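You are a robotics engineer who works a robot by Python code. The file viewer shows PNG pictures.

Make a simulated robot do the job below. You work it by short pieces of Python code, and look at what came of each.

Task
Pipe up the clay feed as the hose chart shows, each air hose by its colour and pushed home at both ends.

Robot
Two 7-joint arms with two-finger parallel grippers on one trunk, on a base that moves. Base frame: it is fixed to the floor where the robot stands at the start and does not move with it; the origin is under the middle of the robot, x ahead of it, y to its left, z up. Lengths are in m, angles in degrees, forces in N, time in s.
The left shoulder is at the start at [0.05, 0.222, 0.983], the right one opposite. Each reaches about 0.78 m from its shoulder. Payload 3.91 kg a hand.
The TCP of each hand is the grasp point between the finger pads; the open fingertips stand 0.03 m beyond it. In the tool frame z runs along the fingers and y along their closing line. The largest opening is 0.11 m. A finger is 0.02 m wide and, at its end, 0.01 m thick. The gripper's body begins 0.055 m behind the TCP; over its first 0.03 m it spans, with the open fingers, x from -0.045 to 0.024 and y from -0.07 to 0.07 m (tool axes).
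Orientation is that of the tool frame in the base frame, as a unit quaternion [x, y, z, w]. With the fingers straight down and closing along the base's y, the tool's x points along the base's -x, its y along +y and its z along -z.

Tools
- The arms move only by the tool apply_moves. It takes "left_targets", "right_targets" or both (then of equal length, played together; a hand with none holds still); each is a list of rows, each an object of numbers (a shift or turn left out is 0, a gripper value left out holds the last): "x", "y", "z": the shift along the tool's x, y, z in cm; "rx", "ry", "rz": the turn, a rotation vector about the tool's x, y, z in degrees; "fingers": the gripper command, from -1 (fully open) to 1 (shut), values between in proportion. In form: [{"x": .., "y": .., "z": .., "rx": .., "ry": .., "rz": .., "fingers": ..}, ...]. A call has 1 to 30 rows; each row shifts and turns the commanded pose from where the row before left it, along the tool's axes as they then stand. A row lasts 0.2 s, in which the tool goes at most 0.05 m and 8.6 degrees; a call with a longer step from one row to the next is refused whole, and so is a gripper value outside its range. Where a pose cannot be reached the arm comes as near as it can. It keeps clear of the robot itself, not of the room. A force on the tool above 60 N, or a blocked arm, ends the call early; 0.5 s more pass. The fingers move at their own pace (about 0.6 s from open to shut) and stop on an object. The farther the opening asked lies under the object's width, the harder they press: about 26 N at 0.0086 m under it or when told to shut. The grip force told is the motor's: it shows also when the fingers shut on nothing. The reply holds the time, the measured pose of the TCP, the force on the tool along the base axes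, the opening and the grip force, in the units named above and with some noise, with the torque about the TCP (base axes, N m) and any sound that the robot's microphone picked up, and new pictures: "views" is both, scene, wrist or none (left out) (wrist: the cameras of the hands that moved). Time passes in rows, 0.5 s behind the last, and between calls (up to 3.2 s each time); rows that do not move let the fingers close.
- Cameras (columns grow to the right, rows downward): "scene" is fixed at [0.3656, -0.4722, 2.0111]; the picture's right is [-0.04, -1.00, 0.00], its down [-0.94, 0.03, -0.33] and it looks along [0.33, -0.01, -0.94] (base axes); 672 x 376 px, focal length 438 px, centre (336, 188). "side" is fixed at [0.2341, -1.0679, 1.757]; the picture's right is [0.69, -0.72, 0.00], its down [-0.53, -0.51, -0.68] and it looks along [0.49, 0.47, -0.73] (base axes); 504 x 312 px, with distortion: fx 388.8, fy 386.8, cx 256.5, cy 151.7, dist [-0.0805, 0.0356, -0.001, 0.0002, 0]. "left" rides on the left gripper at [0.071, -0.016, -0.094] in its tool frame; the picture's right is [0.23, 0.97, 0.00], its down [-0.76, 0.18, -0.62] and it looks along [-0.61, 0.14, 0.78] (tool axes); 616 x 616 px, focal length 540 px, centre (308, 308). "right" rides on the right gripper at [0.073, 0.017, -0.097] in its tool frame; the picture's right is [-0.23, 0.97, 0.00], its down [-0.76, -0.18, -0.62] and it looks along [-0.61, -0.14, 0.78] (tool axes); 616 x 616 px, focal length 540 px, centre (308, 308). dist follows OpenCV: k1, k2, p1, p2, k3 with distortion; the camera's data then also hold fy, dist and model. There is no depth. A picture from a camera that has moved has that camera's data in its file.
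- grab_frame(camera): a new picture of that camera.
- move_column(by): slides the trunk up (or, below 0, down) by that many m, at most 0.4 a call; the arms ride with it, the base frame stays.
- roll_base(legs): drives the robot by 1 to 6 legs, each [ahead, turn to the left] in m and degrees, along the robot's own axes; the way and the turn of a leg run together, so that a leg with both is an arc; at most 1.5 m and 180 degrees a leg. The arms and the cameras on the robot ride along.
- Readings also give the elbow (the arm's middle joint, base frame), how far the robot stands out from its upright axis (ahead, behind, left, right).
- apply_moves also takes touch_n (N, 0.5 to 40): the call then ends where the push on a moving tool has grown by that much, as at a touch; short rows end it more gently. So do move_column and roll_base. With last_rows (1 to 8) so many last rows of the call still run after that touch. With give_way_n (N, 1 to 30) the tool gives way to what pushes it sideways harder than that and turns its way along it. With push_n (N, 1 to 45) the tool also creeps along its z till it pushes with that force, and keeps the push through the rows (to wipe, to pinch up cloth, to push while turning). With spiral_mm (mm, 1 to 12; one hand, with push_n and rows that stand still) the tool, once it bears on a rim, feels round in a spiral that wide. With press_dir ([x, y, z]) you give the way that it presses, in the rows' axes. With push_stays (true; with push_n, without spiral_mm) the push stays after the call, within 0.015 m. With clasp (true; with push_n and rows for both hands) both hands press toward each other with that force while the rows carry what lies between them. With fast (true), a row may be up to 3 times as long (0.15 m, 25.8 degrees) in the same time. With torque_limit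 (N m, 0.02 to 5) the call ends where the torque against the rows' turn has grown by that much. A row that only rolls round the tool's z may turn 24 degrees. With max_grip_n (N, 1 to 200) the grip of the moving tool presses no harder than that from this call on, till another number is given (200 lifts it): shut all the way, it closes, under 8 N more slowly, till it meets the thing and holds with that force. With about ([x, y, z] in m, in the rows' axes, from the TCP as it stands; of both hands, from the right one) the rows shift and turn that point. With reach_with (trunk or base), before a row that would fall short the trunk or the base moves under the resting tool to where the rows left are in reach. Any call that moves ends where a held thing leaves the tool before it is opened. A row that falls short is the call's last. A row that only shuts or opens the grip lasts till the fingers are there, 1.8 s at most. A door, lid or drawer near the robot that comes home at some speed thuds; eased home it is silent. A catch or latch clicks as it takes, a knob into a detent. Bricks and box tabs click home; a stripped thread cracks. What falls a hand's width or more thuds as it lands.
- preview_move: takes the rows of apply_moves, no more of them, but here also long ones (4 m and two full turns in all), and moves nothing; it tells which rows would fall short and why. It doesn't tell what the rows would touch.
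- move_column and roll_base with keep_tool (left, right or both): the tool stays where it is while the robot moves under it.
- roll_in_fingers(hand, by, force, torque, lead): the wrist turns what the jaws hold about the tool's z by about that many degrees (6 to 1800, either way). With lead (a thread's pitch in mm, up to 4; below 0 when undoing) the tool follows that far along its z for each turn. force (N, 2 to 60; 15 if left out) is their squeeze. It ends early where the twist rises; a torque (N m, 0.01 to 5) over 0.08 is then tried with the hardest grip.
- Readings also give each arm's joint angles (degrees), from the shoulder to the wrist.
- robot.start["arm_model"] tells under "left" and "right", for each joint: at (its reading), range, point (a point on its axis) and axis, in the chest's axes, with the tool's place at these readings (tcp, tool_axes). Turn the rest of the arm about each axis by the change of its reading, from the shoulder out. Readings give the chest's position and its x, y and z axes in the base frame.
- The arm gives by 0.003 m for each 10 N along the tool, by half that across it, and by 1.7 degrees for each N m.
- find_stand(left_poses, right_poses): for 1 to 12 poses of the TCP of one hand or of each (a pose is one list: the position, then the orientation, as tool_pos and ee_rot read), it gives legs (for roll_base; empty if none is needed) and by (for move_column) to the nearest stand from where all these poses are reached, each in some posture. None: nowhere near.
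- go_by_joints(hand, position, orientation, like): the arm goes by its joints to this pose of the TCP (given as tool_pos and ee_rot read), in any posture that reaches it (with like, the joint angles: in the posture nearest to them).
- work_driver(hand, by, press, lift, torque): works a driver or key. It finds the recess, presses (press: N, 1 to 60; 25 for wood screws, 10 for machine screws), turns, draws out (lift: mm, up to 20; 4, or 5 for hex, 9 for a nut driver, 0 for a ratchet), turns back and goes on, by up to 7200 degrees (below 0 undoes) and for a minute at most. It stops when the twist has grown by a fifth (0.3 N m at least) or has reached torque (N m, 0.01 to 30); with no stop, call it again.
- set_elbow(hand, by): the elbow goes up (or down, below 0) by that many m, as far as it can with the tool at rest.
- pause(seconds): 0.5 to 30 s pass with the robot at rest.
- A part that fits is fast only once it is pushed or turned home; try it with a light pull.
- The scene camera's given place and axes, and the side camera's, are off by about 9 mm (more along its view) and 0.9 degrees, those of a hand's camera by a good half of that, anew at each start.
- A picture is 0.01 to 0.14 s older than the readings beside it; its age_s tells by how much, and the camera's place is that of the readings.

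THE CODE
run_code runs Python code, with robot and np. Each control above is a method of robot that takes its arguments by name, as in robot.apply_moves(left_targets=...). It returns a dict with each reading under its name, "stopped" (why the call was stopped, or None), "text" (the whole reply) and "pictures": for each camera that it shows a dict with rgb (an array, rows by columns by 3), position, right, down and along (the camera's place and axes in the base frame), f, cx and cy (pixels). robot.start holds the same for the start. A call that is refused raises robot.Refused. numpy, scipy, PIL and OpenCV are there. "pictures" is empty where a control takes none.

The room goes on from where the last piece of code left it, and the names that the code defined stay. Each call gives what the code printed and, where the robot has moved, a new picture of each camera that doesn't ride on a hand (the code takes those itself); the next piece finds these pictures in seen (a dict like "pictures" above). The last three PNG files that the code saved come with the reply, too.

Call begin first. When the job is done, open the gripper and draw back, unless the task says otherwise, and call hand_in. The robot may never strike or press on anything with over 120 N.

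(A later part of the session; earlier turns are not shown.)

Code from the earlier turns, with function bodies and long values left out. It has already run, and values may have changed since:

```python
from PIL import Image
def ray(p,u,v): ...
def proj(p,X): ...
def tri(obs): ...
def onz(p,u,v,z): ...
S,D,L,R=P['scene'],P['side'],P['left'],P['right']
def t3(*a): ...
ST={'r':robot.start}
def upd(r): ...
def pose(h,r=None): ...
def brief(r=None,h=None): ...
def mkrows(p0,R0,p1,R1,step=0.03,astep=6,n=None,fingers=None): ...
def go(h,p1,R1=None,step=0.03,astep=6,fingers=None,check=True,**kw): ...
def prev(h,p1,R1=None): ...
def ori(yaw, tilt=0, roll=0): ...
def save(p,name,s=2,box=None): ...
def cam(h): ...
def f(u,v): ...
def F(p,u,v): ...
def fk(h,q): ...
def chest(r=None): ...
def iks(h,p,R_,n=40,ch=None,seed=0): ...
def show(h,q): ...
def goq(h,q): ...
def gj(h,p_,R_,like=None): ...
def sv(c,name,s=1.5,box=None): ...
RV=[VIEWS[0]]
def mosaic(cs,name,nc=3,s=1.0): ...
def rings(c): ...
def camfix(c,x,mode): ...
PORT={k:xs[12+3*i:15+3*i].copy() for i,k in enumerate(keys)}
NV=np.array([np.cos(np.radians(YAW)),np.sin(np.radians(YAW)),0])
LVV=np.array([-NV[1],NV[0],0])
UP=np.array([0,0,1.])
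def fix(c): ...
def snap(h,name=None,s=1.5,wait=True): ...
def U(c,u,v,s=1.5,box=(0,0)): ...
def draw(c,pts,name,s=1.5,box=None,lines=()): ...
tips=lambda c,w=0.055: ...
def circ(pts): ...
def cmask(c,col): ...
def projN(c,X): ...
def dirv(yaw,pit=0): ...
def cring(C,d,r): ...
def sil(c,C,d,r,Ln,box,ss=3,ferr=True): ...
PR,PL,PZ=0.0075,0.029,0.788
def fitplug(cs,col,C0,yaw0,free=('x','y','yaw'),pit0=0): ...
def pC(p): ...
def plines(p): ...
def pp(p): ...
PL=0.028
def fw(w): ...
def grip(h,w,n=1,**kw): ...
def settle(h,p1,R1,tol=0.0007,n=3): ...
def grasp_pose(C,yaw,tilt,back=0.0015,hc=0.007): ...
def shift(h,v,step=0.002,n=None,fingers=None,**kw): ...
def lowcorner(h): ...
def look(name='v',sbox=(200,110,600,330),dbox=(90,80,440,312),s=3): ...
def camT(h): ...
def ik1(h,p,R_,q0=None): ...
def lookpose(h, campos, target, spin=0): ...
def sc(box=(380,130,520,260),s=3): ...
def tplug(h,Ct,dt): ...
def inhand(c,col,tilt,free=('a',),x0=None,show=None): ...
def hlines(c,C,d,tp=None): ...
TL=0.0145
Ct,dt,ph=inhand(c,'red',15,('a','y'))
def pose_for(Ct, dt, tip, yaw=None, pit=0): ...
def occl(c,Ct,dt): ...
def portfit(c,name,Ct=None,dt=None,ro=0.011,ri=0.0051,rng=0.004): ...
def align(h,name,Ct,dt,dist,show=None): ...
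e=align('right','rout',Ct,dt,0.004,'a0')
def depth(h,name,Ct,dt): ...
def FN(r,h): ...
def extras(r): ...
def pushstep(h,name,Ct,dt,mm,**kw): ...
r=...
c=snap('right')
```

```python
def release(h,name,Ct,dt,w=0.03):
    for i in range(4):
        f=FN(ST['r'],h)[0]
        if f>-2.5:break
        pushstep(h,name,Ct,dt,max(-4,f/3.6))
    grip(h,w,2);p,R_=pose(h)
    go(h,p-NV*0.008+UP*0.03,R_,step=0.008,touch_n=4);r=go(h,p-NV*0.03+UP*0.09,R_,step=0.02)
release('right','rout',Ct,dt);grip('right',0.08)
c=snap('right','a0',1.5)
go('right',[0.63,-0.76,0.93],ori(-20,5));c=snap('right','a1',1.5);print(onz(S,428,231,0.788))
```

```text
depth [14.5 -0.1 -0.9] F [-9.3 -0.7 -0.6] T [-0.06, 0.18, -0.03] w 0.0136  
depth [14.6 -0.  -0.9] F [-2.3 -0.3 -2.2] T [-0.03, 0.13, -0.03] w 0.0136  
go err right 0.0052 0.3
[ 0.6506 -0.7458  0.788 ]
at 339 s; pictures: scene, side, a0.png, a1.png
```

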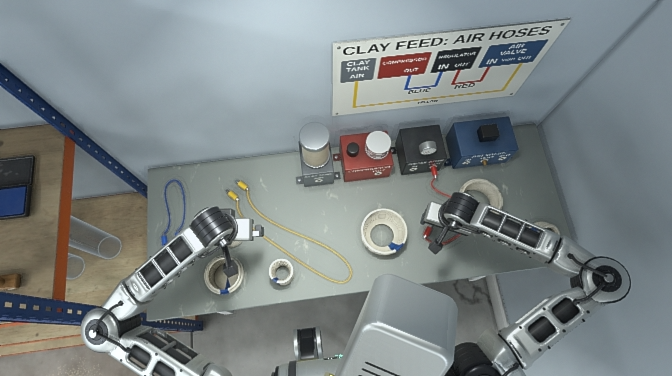

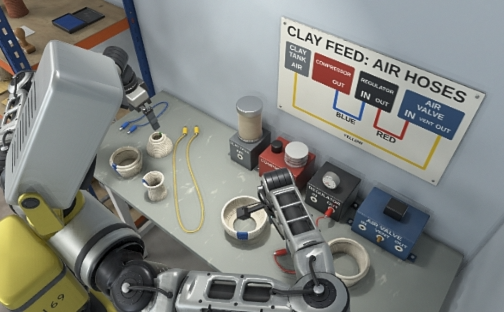

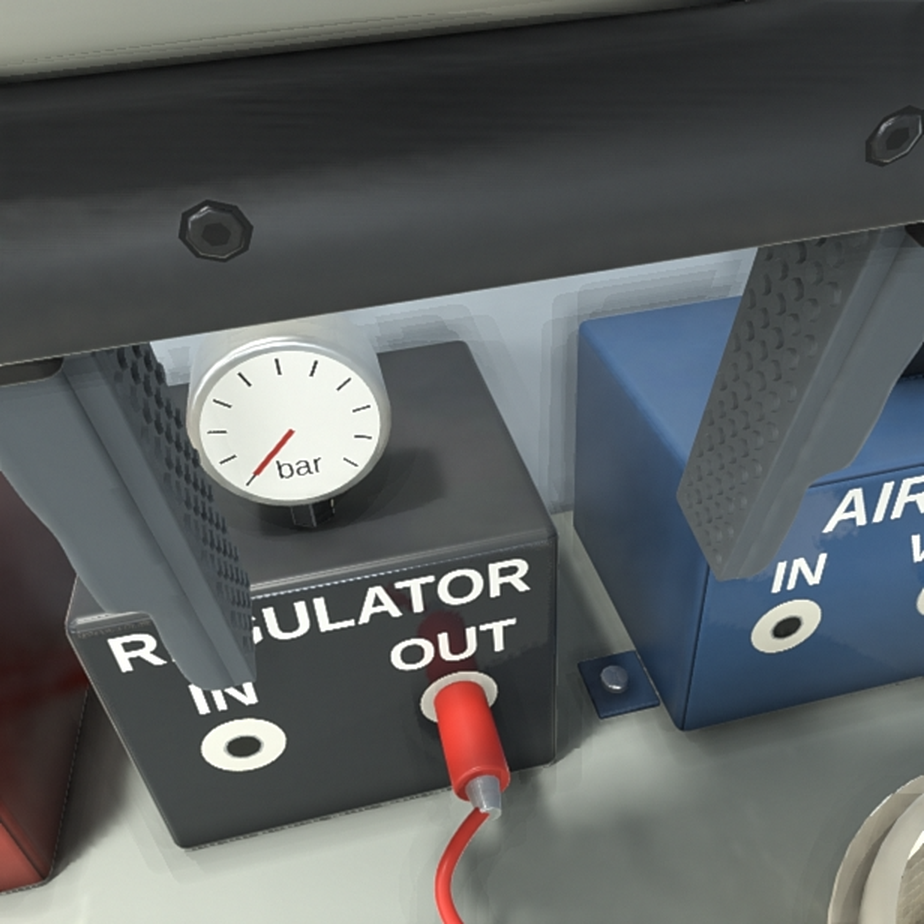

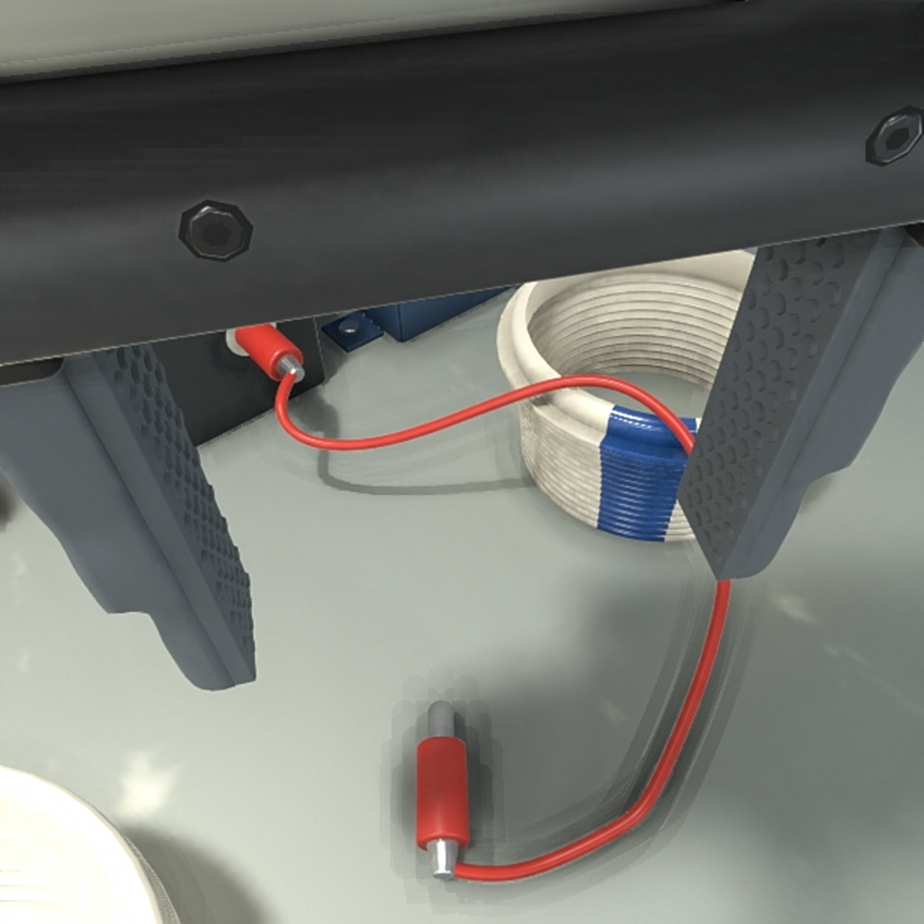

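```python
def guess(c,tip,tail,s=1.5):
    a=onz(*U(c,*tip,s),PZ);b=onz(*U(c,*tail,s),PZ);d=a-b;yaw=np.degrees(np.arctan2(d[1],d[0]));return (a+b)/2-dirv(yaw)*0.003,yaw
def hover(h,col,p,tilt,w=0.06):
    gp,gR=grasp_pose(pC(p),p['yaw'],tilt)
    go(h,gp+UP*0.05-dirv(p['yaw'])*0.01,gR,step=0.015,fingers=fw(w));c=snap(h)
    q=fitplug([c],col,pC(p),p['yaw']);print(pp(q));return q,c
def descend(h,col,q,tilt,w=0.03,back=0.001):
    gp,gR=grasp_pose(pC(q),q['yaw'],tilt,back)
    go(h,gp+UP*0.025,gR,fingers=fw(w))
    r=go(h,gp+UP*0.005,gR,step=0.005,touch_n=4)
    if r['stopped']: return None
    c=snap(h);q2=fitplug([c],col,pC(q),q['yaw']);gp,gR=grasp_pose(pC(q2),q2['yaw'],tilt,back)
    e=gp+UP*0.005-pose(h)[0];print(pp(q2),'corr',e)
    if np.linalg.norm(e[:2])>0.006: return c
    go(h,np.r_[gp[:2],pose(h)[0][2]],gR,check=False)
    r=shift(h,[0,0,-0.010],0.0005,touch_n=2.5);print('touch' if r['stopped'] else 'NO TOUCH',r[h+'_force'],lowcorner(h))
    r=shift(h,[0,0,0.0004],n=1)
    grip(h,0.02);r=grip(h,0.0,2);print('w',r[h+'_gripper_width'],r[h+'_grip_force'],r[h+'_force'])
    return snap(h)
C0,y0=guess(c,(441,703),(445,876));p=fitplug([c],'red',C0,y0);print(pp(p))
q,c=hover('right','red',p,15);draw(c,[],'a0',1.3,None,plines(q))
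```

```text
{'x': 0.6489, 'y': -0.7578, 'z': 0.788, 'yaw': -30.7887, 'pit': 0.0, 'r': 0.0075, 'L': 0.028}
go err right 0.0054 0.3
{'x': 0.6471, 'y': -0.7569, 'z': 0.788, 'yaw': -30.6983, 'pit': 0.0, 'r': 0.0075, 'L': 0.028}
at 340 s; pictures: scene, side, a0.png
```

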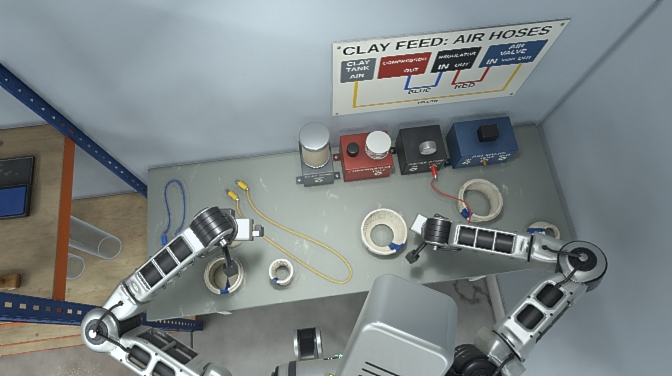

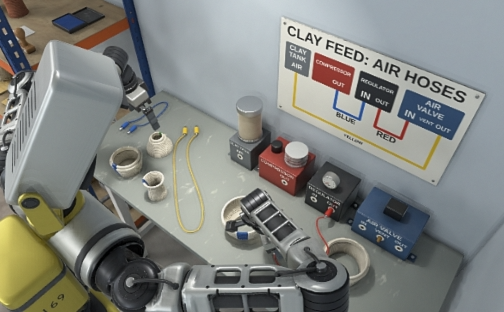

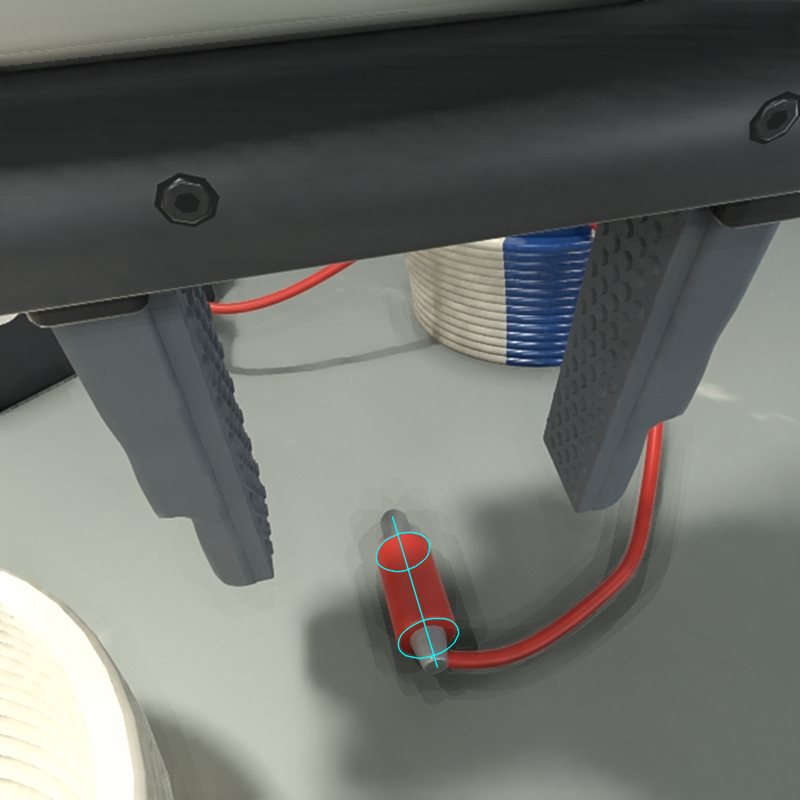

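```python
c=descend('right','red',q,15)
r=shift('right',[0,0,0.05],0.008);c=snap('right');Ct,dt,ph=inhand(c,'red',15,('a','y'));draw(c,[],'a0',3,(120,220,560,520),hlines(c,Ct,dt));brief(h='right')
```

```text
{'x': 0.6483, 'y': -0.7568, 'z': 0.788, 'yaw': -30.9134, 'pit': 0.0, 'r': 0.0075, 'L': 0.028} corr [-0.0001 -0.0012 -0.001 ]
touch [0.1, 0.1, 1.1] 0.7798312077599188
w 0.0137 26.1 [0.7, -0.4, 0.8]
inhand {'a': 0.009, 'u': 0.007, 'y': -0.0002, 'pit': 0.0} 700
right pos [0.6419, -0.7532, 0.8607] q [0.26, 0.957, -0.036, 0.126] F [0.3, -0.6, -0.7] w 0.0137 gf 25.9 J [105.4, 58.1, -123.1, 122.6, -109.6, 72.1, -76.1] elb [0.4817, -0.9676, 1.152]
stopped: None | base [0.2172, -0.5245, 5.3] out [0.439, 0.293, 0.535, 0.536] chest [0.2201, -0.5249, 1.1139] t 351.9
   left_mean force : [-0.04, -0.05, -0.21]
   right_mean force : [0.27, -0.19, -0.17]
at 352 s; pictures: scene, side, a0.png
```

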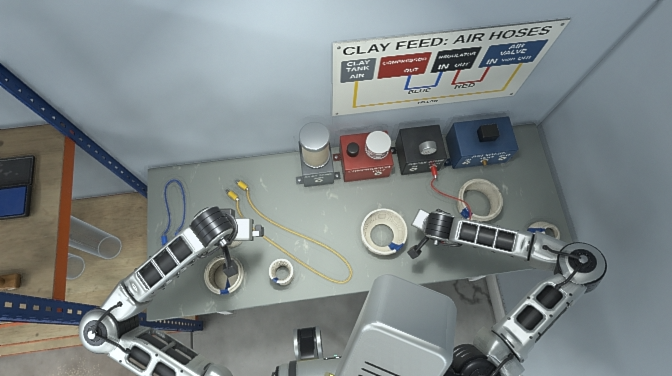

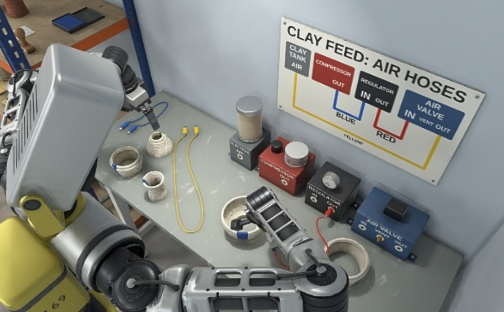

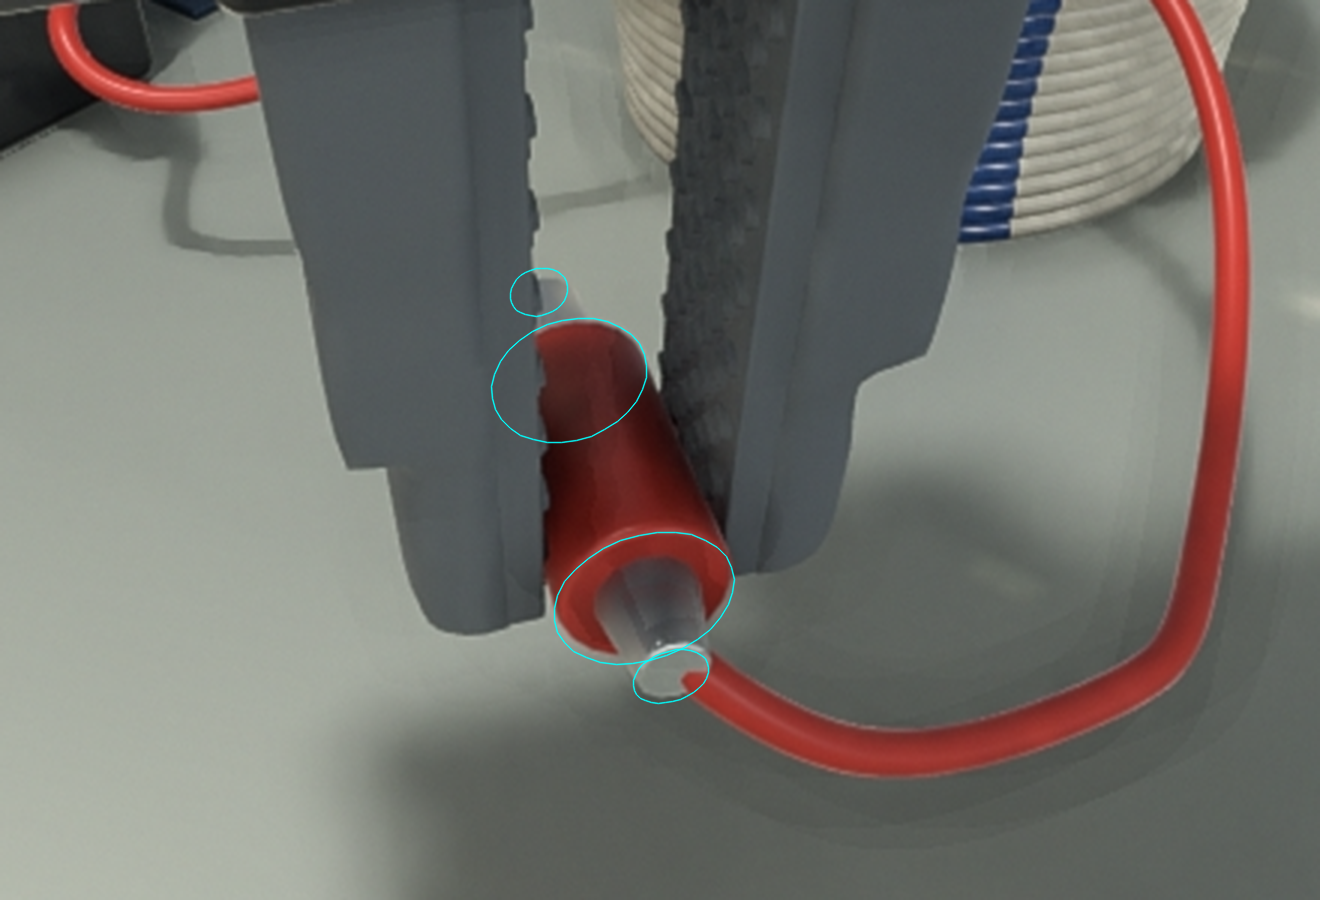

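```python
ims=[];bx=(370,130,540,270)
for p_,yw in (([0.63,-0.79,0.98],-15),([0.68,-0.89,1.04],0),([0.77,-0.90,0.99],6)):
    r=go('right',p_,ori(yw,15),step=0.009);ims.append(sc(bx))
p_,R_=pose_for(Ct,dt,PORT['vin']-NV*0.004);print(p_,prev('right',p_,R_))
r=go('right',p_+UP*0.05-NV*0.01,R_,step=0.008,touch_n=4);ims.append(sc(bx))
Image.fromarray(np.vstack([np.hstack(ims[:2]),np.hstack(ims[2:])])).save('a0.png');brief(h='right');c=snap('right','a1',1.5)
```

```text
[ 0.8057 -0.8867  0.8505] every row is in reach
right pos [0.7944, -0.8885, 0.9007] q [-0.054, 0.99, 0.008, 0.127] F [-0.7, 0.4, 0.4] w 0.0137 gf 26.2 J [104.0, 59.5, -118.6, 77.6, -83.2, 61.4, -164.6] elb [0.4735, -0.9696, 1.1512]
stopped: None | base [0.2172, -0.5245, 5.3] out [0.566, 0.293, 0.536, 0.535] chest [0.2205, -0.5243, 1.122] t 365.5
   right joints allow a turn about the tool's z of : [340.0, 0.0]
at 367 s; pictures: scene, side, a0.png, a1.png
```

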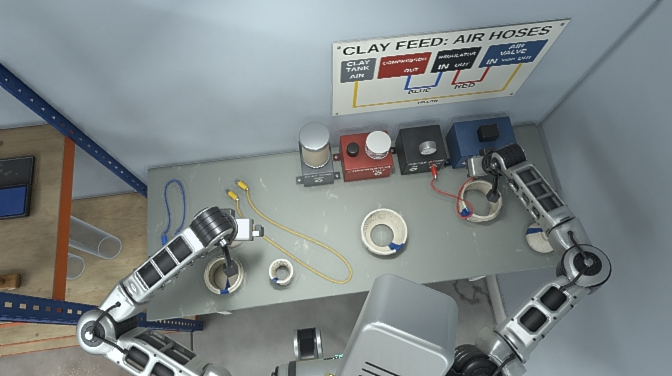

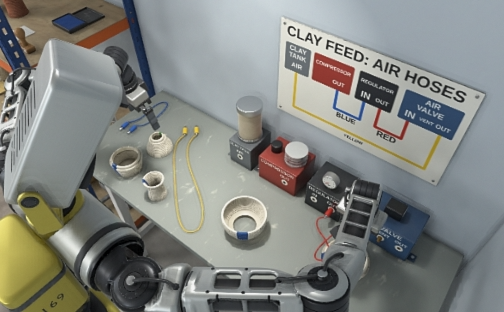

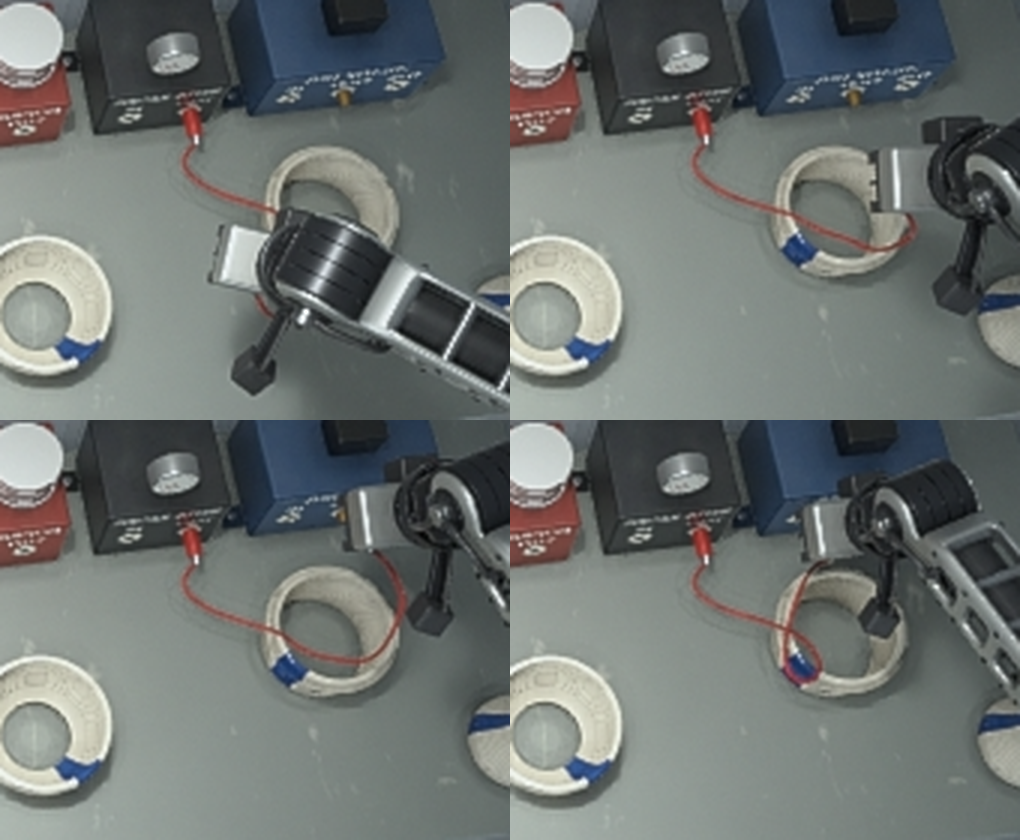

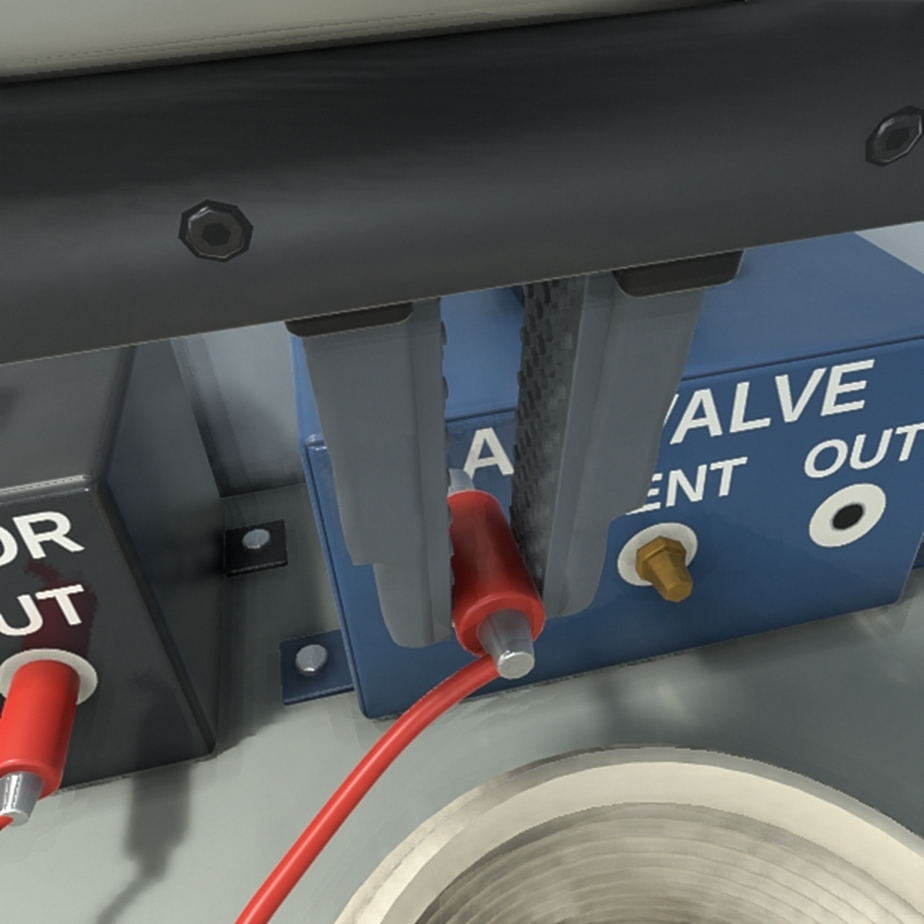

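```python
r=upd(robot.set_elbow(hand='right',by=-0.09));print(r['right_joint angles'],r['right_elbow'])
p_,R_=pose_for(Ct,dt,PORT['vin']-NV*0.004)
r=go('right',p_+UP*0.03,R_,step=0.004,touch_n=3);print(depth('right','vin',Ct,dt))
r=go('right',p_+UP*0.012,R_,step=0.002,touch_n=2.5);print(depth('right','vin',Ct,dt));snap('right','a1',1.3)
if not r['stopped']:
    r=go('right',p_,R_,step=0.0015,touch_n=2.5);print(depth('right','vin',Ct,dt),r['right_force'])
e=align('right','vin',Ct,dt,0.003,'a0');brief(h='right')
```

```text
[68.0, 60.0, -64.5, 77.5, -105.3, 79.5, -166.1] [0.4734, -0.977, 1.0716]
[-4.9244  0.6419 29.6585]
[-1.4018 -2.473  13.4474]
[-5.3756  1.084   0.7767] [0.1, 0.5, -1.0]
ring [ 0.9187 -0.0004 -0.0004] port-tip: ahead 5.3 left -1.7 up -1.2 mm yaw 6.4 pitch -0.4
right pos [0.8045, -0.8857, 0.8515] q [-0.055, 0.99, 0.008, 0.127] F [1.1, 0.2, -0.5] w 0.0137 gf 26.0 J [64.1, 56.8, -66.2, 72.5, -106.8, 73.0, -167.3] elb [0.4769, -0.9642, 1.0516]
stopped: None | base [0.2172, -0.5245, 5.3] out [0.575, 0.293, 0.536, 0.527] chest [0.2204, -0.5248, 1.1232] t 376.1
   left_mean force : [-0.17, 0.31, 0.33]
   right_mean force : [0.13, 0.05, -0.09]
at 376 s; pictures: scene, side, a1.png, a0.png
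```

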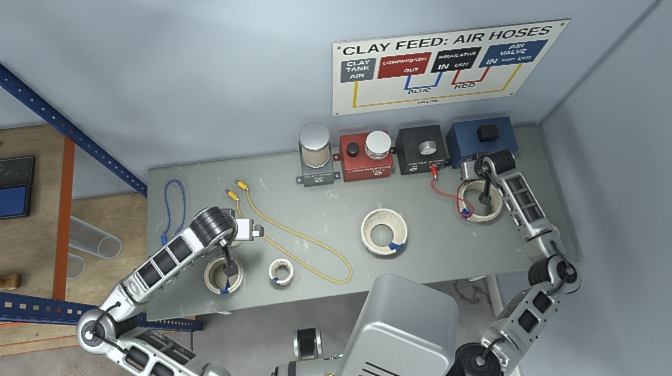

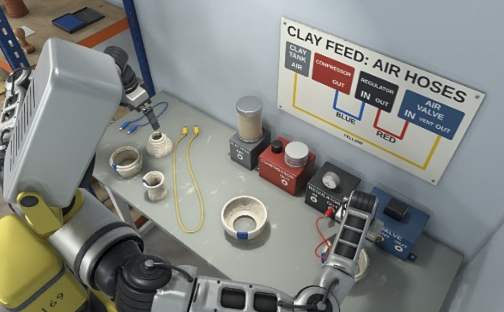

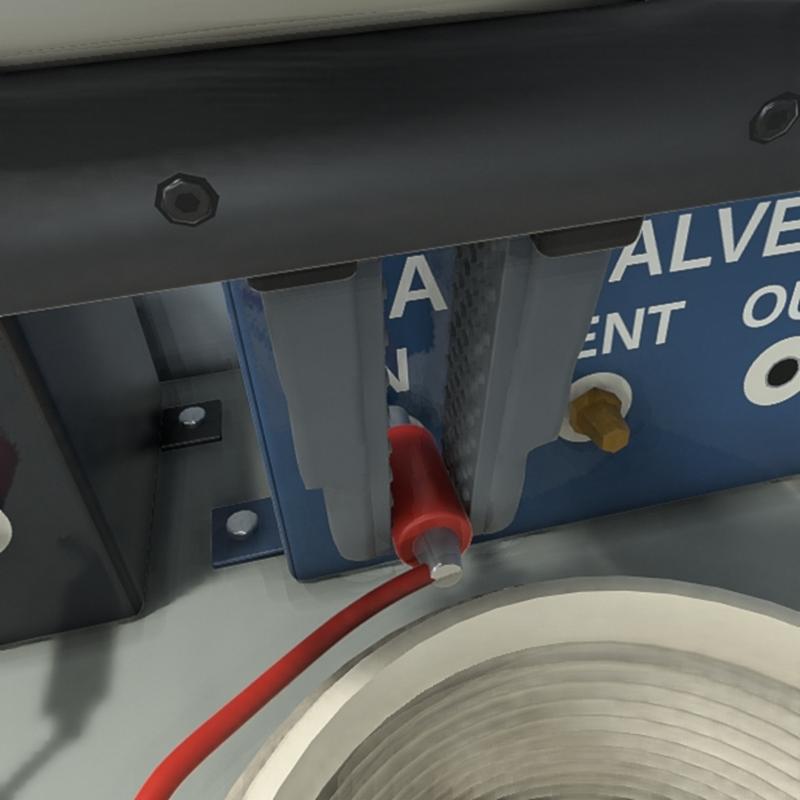

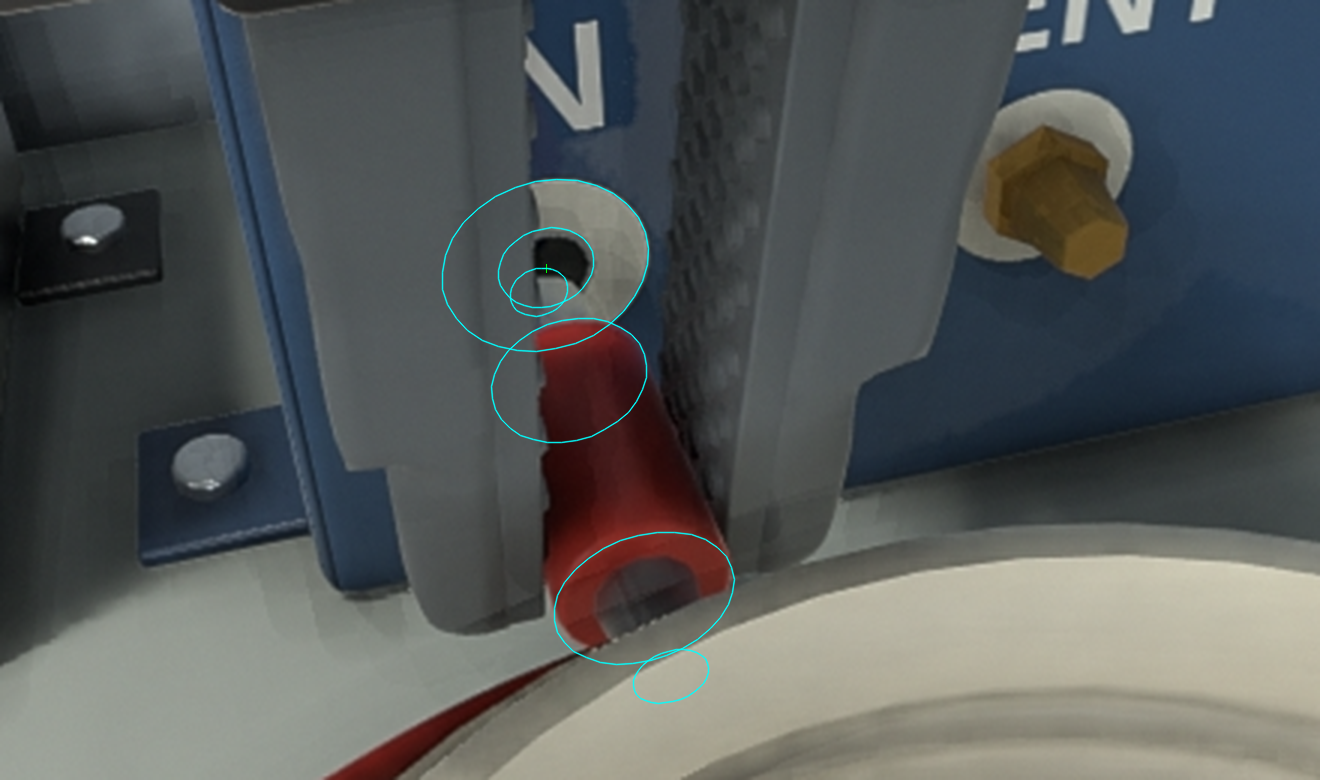

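```python
def adj(Ct,dt,dpit,pivot=-0.012):
    u=np.array([-dt[2],0,dt[0]]);q=np.radians(dpit);d2=dt*np.cos(q)+u*np.sin(q);return Ct+dt*pivot-d2*pivot,d2
Ct,dt=adj(Ct,dt,-1.5)
e=align('right','vin',Ct,dt,0.003);shift('right',e,0.002,touch_n=3)
e=align('right','vin',Ct,dt,0.003,'a0')
def pushhome(h,name,Ct,dt):
    snapd=False
    for i in range(20):
        d=depth(h,name,Ct,dt)[0];r=pushstep(h,name,Ct,dt,2 if d<7 else 1.5);d=depth(h,name,Ct,dt)[0];f=FN(r,h)
        snapd|='heard' in r
        if r['stopped'] or (d<5.5 and np.linalg.norm(f)>6) or np.linalg.norm(f)>16.5:break
    return snapd
if np.abs([e@LVV,e@UP]).max()<0.0008:
    print(pushhome('right','vin',Ct,dt));c=snap('right');draw(c,[],'a1',3,(120,220,560,480),hlines(c,Ct,dt)+[cring(PORT['vin'],NV,0.011)])
```

```text
ring [ 0.9189 -0.0004 -0.0004] port-tip: ahead 5.2 left -1.6 up -0.3 mm yaw 6.4 pitch -1.8
ring [ 0.8993 -0.0002  0.0004] port-tip: ahead 2.8 left -0.1 up 1.0 mm yaw 6.4 pitch -1.6
at 378 s; pictures: scene, side, a0.png
```

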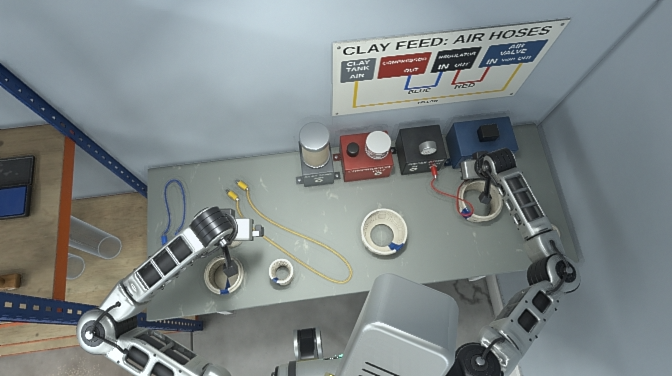

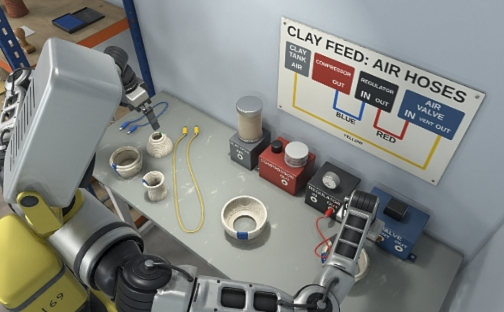

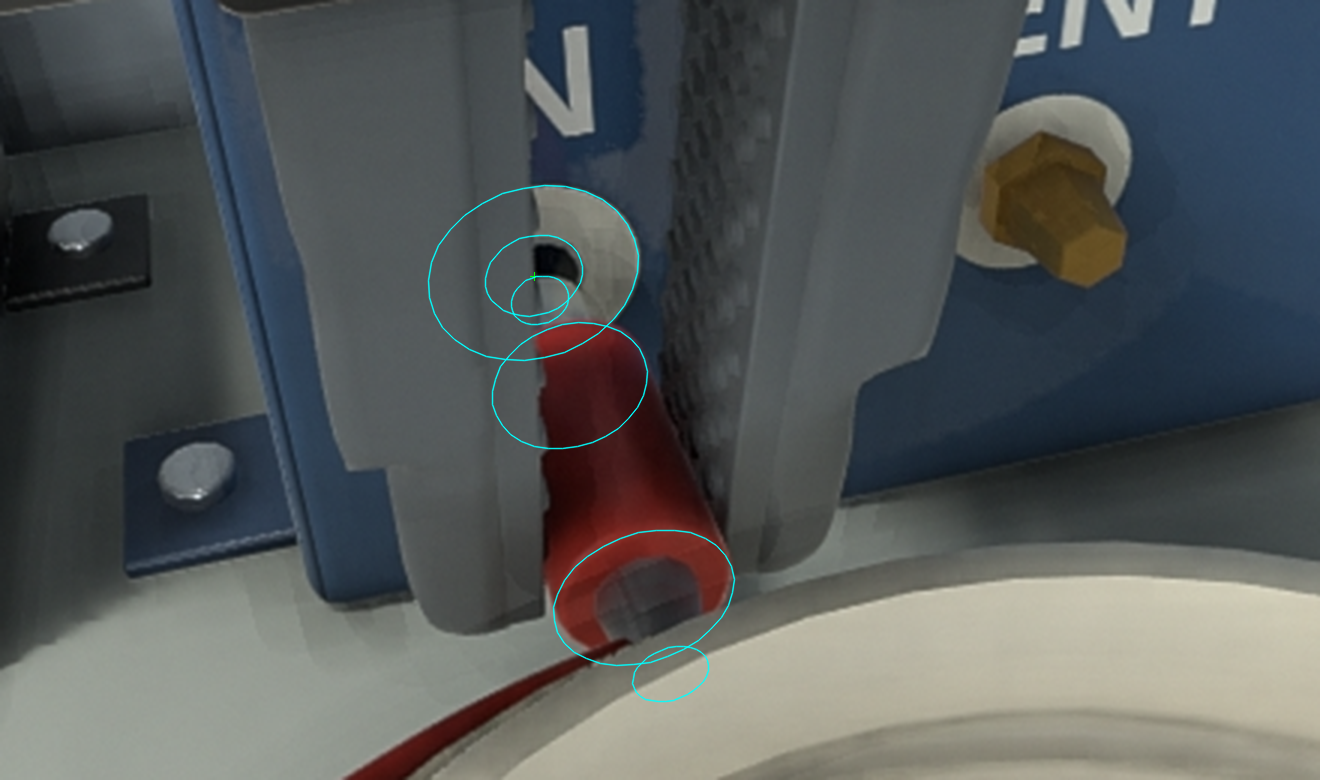

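```python
def level(h,Ct,dt,dv=np.zeros(3),yaw=None):
    p,R_=pose(h);tip=p+R_.apply(Ct+dt*(PL/2+TL));p2,R2=pose_for(Ct,dt,tip+dv,yaw);return go(h,p2,R2,step=0.002,astep=1,touch_n=4)
level('right',Ct,dt,UP*0.0007)
e=align('right','vin',Ct,dt,0.003,'a0')
if np.abs([e@LVV,e@UP]).max()>0.0008:
    shift('right',(e-NV*(e@NV))*0.7,n=1);e=align('right','vin',Ct,dt,0.003,'a0')
print(pushhome('right','vin',Ct,dt));c=snap('right');draw(c,[],'a1',3,(120,220,560,480),hlines(c,Ct,dt)+[cring(PORT['vin'],NV,0.011)]);brief(h='right')
```

```text
ring [ 0.8844 -0.0004 -0.001 ] port-tip: ahead 3.2 left -0.7 up -0.3 mm yaw 6.2 pitch 0.1
depth [-1.2 -1.1 -2.1] F [-0.1  0.2  0.1] T [0.02, -0.02, -0.01] w 0.0137  
depth [ 0.3  1.  -1.1] F [ 0.1 -0.1 -0.2] T [-0.01, -0.02, -0.02] w 0.0137  
depth [ 1.3  0.6 -1.3] F [-0.8 -0.5  1.1] T [-0.01, -0.04, -0.01] w 0.0137  
depth [ 3.1 -0.7 -1.4] F [-1.5 -0.2  0.7] T [-0.01, 0.04, 0.03] w 0.0137  
depth [ 4.1 -0.4 -1.2] F [-3.9 -0.1  0. ] T [-0.03, 0.07, -0.01] w 0.0137  
depth [ 5.9 -1.2 -0.3] F [-3.4 -1.  -1.3] T [-0.01, 0.09, -0.03] w 0.0137  
depth [ 9.1 -0.7 -1.6] F [-7.2  1.   2.1] T [0.02, 0.12, 0.02] w 0.0137  
depth [ 9.3 -0.6 -1.7] F [-8.   0.9  0.5] T [0.0, 0.17, 0.04] w 0.0137  
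depth [ 9.3  0.  -1.1] F [-10.2   0.3   0.7] T [-0.02, 0.22, 0.0] w 0.0137  
depth [ 9.7  0.  -1.2] F [-12.3   2.2   1.3] T [0.03, 0.28, 0.06] w 0.0137  
depth [12.7  0.9 -0.4] F [-9.3  1.2  0.4] T [-0.01, 0.23, 0.01] w 0.0137  {'heard': 'snap'}
depth [13.9 -1.3 -0.7] F [-9.   0.3  0.7] T [-0.01, 0.23, -0.01] w 0.0137  
depth [14.2 -1.3 -0.7] F [-14.6   0.8   3. ] T [-0.01, 0.28, -0.02] w 0.0137  
depth [14.1 -1.3 -0.9] F [-15.9   1.2   1.6] T [-0.01, 0.27, 0.01] w 0.0137  
depth [14.5  0.5 -0.8] F [-20.5   2.7   2.8] T [0.01, 0.32, 0.02] w 0.0137  
True
right pos [0.8239, -0.8844, 0.8505] q [-0.054, 0.99, 0.007, 0.133] F [-20.1, 1.7, 2.3] w 0.0137 gf 26.0 J [65.6, 52.6, -66.3, 65.4, -107.4, 72.4, -170.3] elb [0.4917, -0.9486, 1.0531]
stopped: None | base [0.2172, -0.5245, 5.2] out [0.594, 0.293, 0.536, 0.514] chest [0.2189, -0.5257, 1.1237] t 399.2
   left_mean force : [0.18, -0.18, 0.1]
   right_mean force : [-20.98, 0.7, 2.57]
at 399 s; pictures: scene, side, a0.png, a1.png
```

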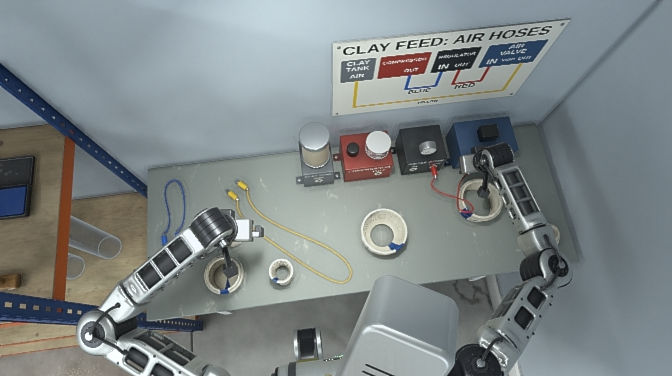

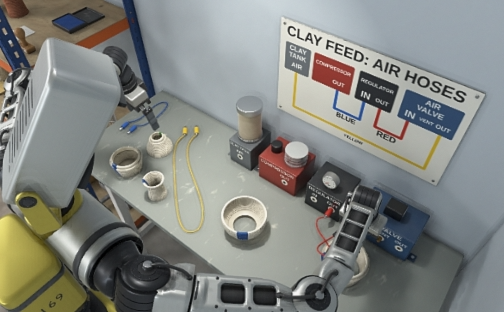

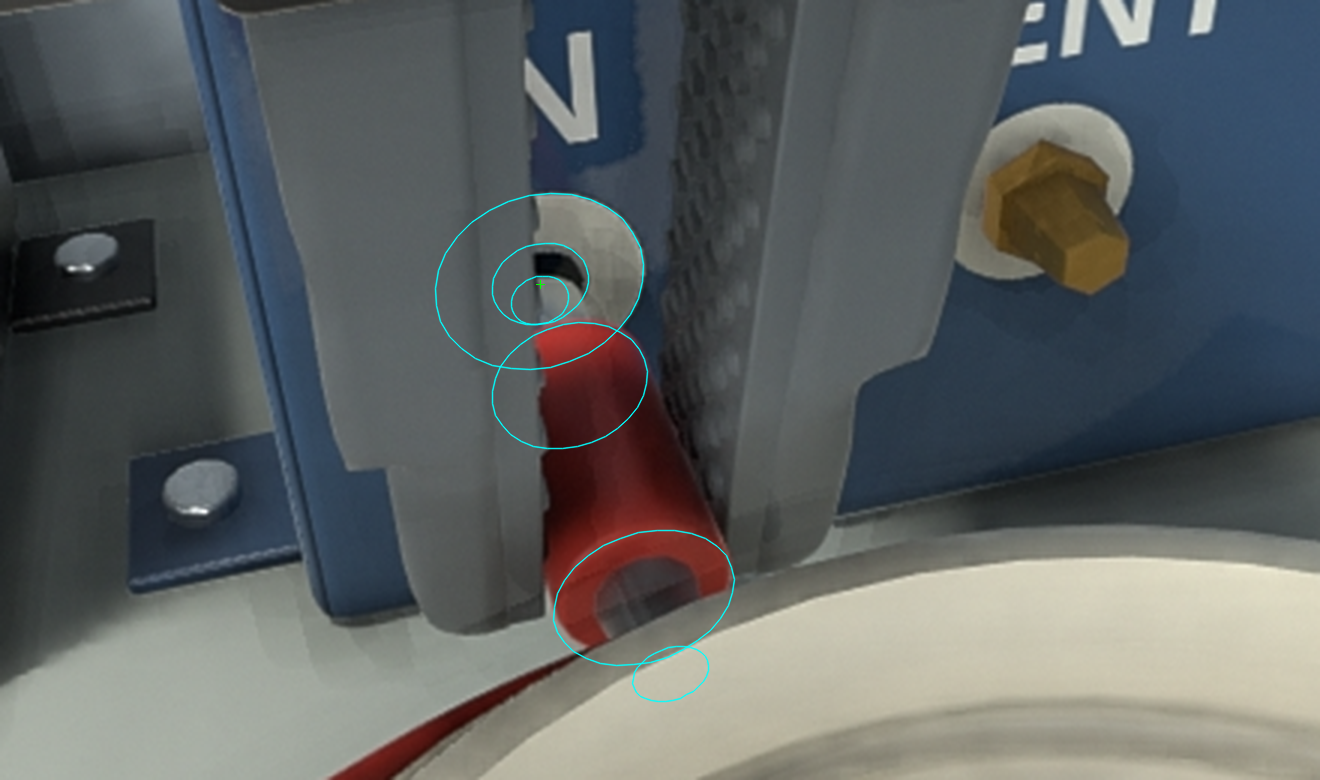

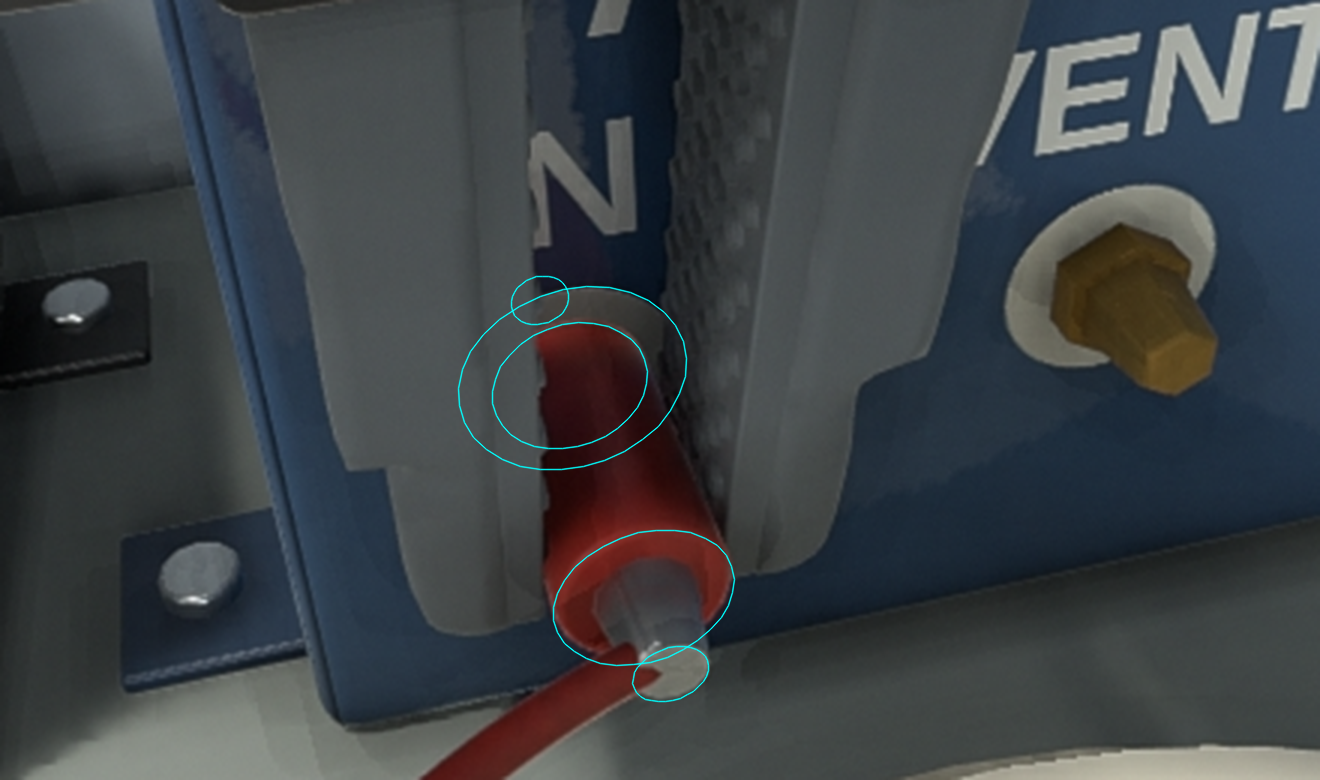

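```python
release('right','vin',Ct,dt,0.026)
go('right',[0.70,-0.84,0.99],ori(0,5),fingers=-1);snap('right','a0',1.5)
tg=[0.655,-0.02]
for yw in (0,60,120,185): print(yw,ik1('left',[0.63,-0.03,0.93],ori(yw,10)))
for tl in (10,15,20): print(tl,iks('left',grasp_pose([0.645,-0.04,PZ],185,tl)[0],ori(185,tl),12)[:2])
brief()
```

```text
depth [14.5  0.4 -0.7] F [-9.9  1.1 -1.1] T [0.01, 0.32, 0.0] w 0.0137  
depth [14.4  0.5 -0.7] F [-2.9 -0.3 -2.2] T [-0.07, 0.21, 0.01] w 0.0137  
depth [14.4  0.6 -0.6] F [-0.5 -0.3 -2.5] T [-0.04, 0.16, -0.01] w 0.0137  
0 (array([  80.6723,   76.8996,  -79.9909,   91.0644,  -93.593 ,   81.0672,
       -171.2892]), np.float64(0.00020051555053163828), np.float64(0.7107712090618747), array([ 0.3093, -0.0067,  1.113 ]))
60 (array([  85.2844,   73.1832,  -85.3409,   92.018 , -100.9455,   87.3449,
       -106.3738]), np.float64(5.332599729915592e-05), np.float64(27.65510260037206), array([ 0.3287, -0.0112,  1.1166]))
120 (array([ 91.7973,  66.8284, -93.6988,  83.554 , -96.5829,  94.6439,
       -48.8476]), np.float64(7.851551241861907e-05), np.float64(20.356121013736583), array([ 0.3603, -0.0217,  1.1266]))
185 (array([ 116.7506,   19.8504, -147.    ,  144.    , -128.101 ,   88.2299,
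       -172.    ]), np.float64(38.40192250485268), np.float64(2.842170943040401e-14), array([ 0.5015, -0.1842,  1.2363]))
10 [(array([ 76.9576,  55.5999, -93.8989,  62.3516, -88.605 ,  83.5288,
         6.3823]), np.float64(31.471198015453112), array([ 0.4072, -0.0489,  1.0806])), (array([  61.5164,   54.0084,  -65.9449,   62.3518, -103.7092,   92.7831,
          5.387 ]), np.float64(22.216927081152647), array([ 0.3987, -0.0539,  1.0403]))]
15 [(array([ 78.5472,  50.8685, -97.2619,  54.6352, -85.6525,  87.6258,
         3.1907]), np.float64(27.374175040322186), array([ 0.4277, -0.063 ,  1.0808])), (array([ 90.1974,   1.7268, 122.0556,  54.598 ,  57.6534,  74.1922,
       -47.6862]), np.float64(24.726810286591345), array([ 0.5435, -0.2454,  1.114 ]))]
20 [(array([ 87.2081,   4.451 , 120.8716,  45.366 ,  54.8059,  80.9604,
       -42.5191]), np.float64(26.12837920817553), array([ 0.5397, -0.2314,  1.0989])), (array([ 79.0572,  45.4352, -99.9745,  45.4036, -83.1548,  91.9675,
        -0.805 ]), np.float64(23.032467353104394), array([ 0.449 , -0.0812,  1.0779]))]
left pos [0.6014, -0.2523, 1.0277] q [0.001, 0.996, -0.001, 0.088] F [-0.5, -0.5, -0.4] w 0.11 gf 0.1 J [87.9, 59.2, -68.6, 118.5, -89.8, 101.7, -127.1] elb [0.3947, -0.0372, 1.1248]
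right pos [0.7006, -0.8419, 0.9906] q [-0.001, 0.999, 0.001, 0.043] F [0.1, 0.7, 0.2] w 0.1102 gf 0.0 J [75.8, 65.8, -61.2, 99.3, -96.3, 102.4, -143.9] elb [0.4507, -0.9922, 1.0964]
stopped: None | base [0.2172, -0.5245, 5.3] out [0.49, 0.293, 0.536, 0.554] chest [0.2212, -0.5248, 1.1236] t 409.2
   left_mean force : [0.03, -0.13, -0.07]
   right_mean force : [-0.39, 0.03, -0.51]
at 409 s; pictures: scene, side, a0.png
```

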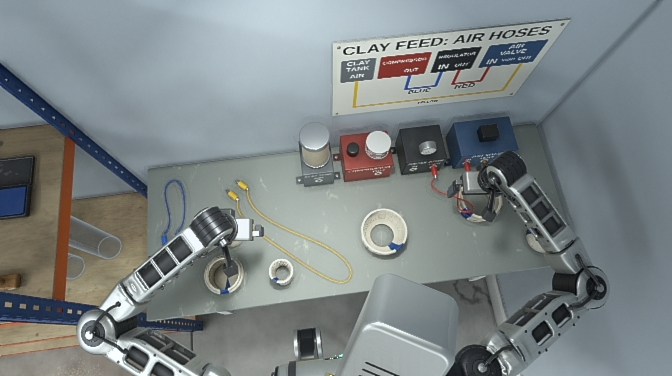

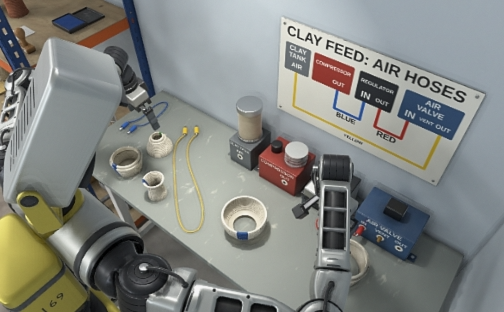

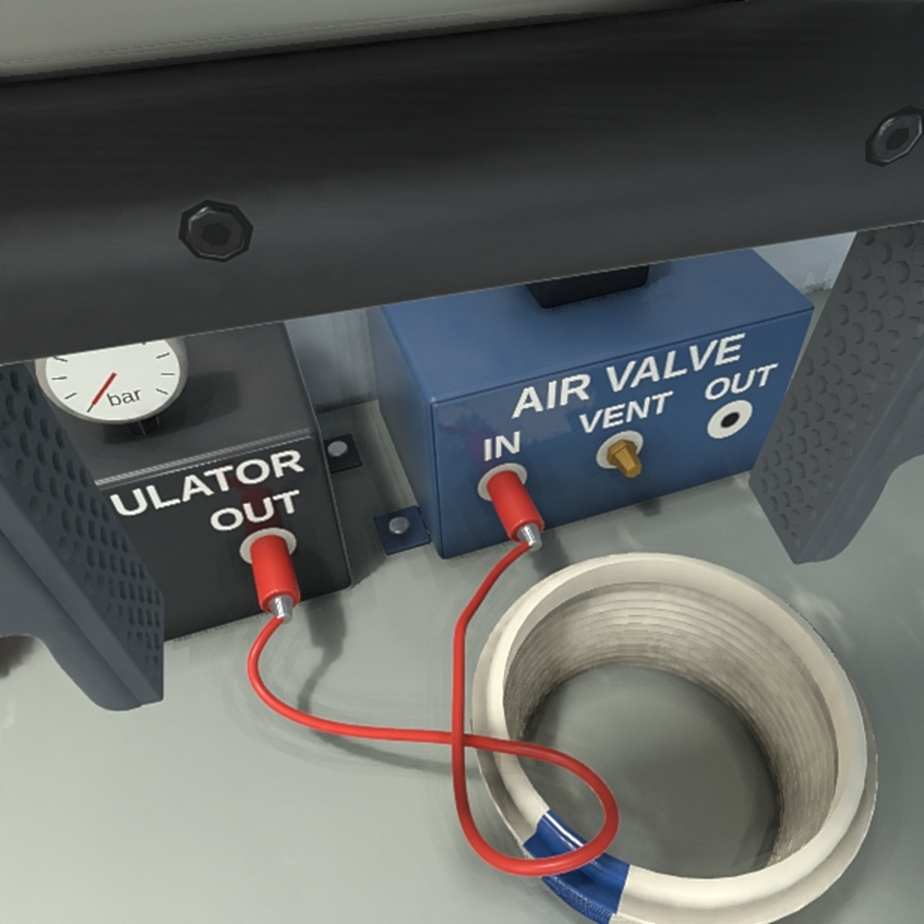

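```python
go('right',[0.62,-0.85,1.05],ori(0,15))
for p_,R_ in [([0.62,-0.22,1.02],ori(70,10)),([0.64,-0.17,1.0],ori(140,5)),([0.66,-0.07,0.95],ori(185,0))]:
    tx=prev('left',p_,R_)
    if 'every row' not in tx: print(tx);break
    r=go('left',p_,R_);print(r['left_joint angles'],r['left_elbow'])
c=snap('left','a0',1.5)
```

```text
[96.9, 55.5, -82.1, 109.4, -90.6, 106.2, -62.5] [0.4094, -0.0477, 1.1507]
[93.0, 57.3, -82.4, 95.0, -88.0, 104.9, -7.3] [0.4041, -0.0444, 1.139]
[86.4, 63.7, -82.2, 81.8, -92.4, 94.3, 17.1] [0.3753, -0.031, 1.1179]
at 419 s; pictures: scene, side, a0.png
```

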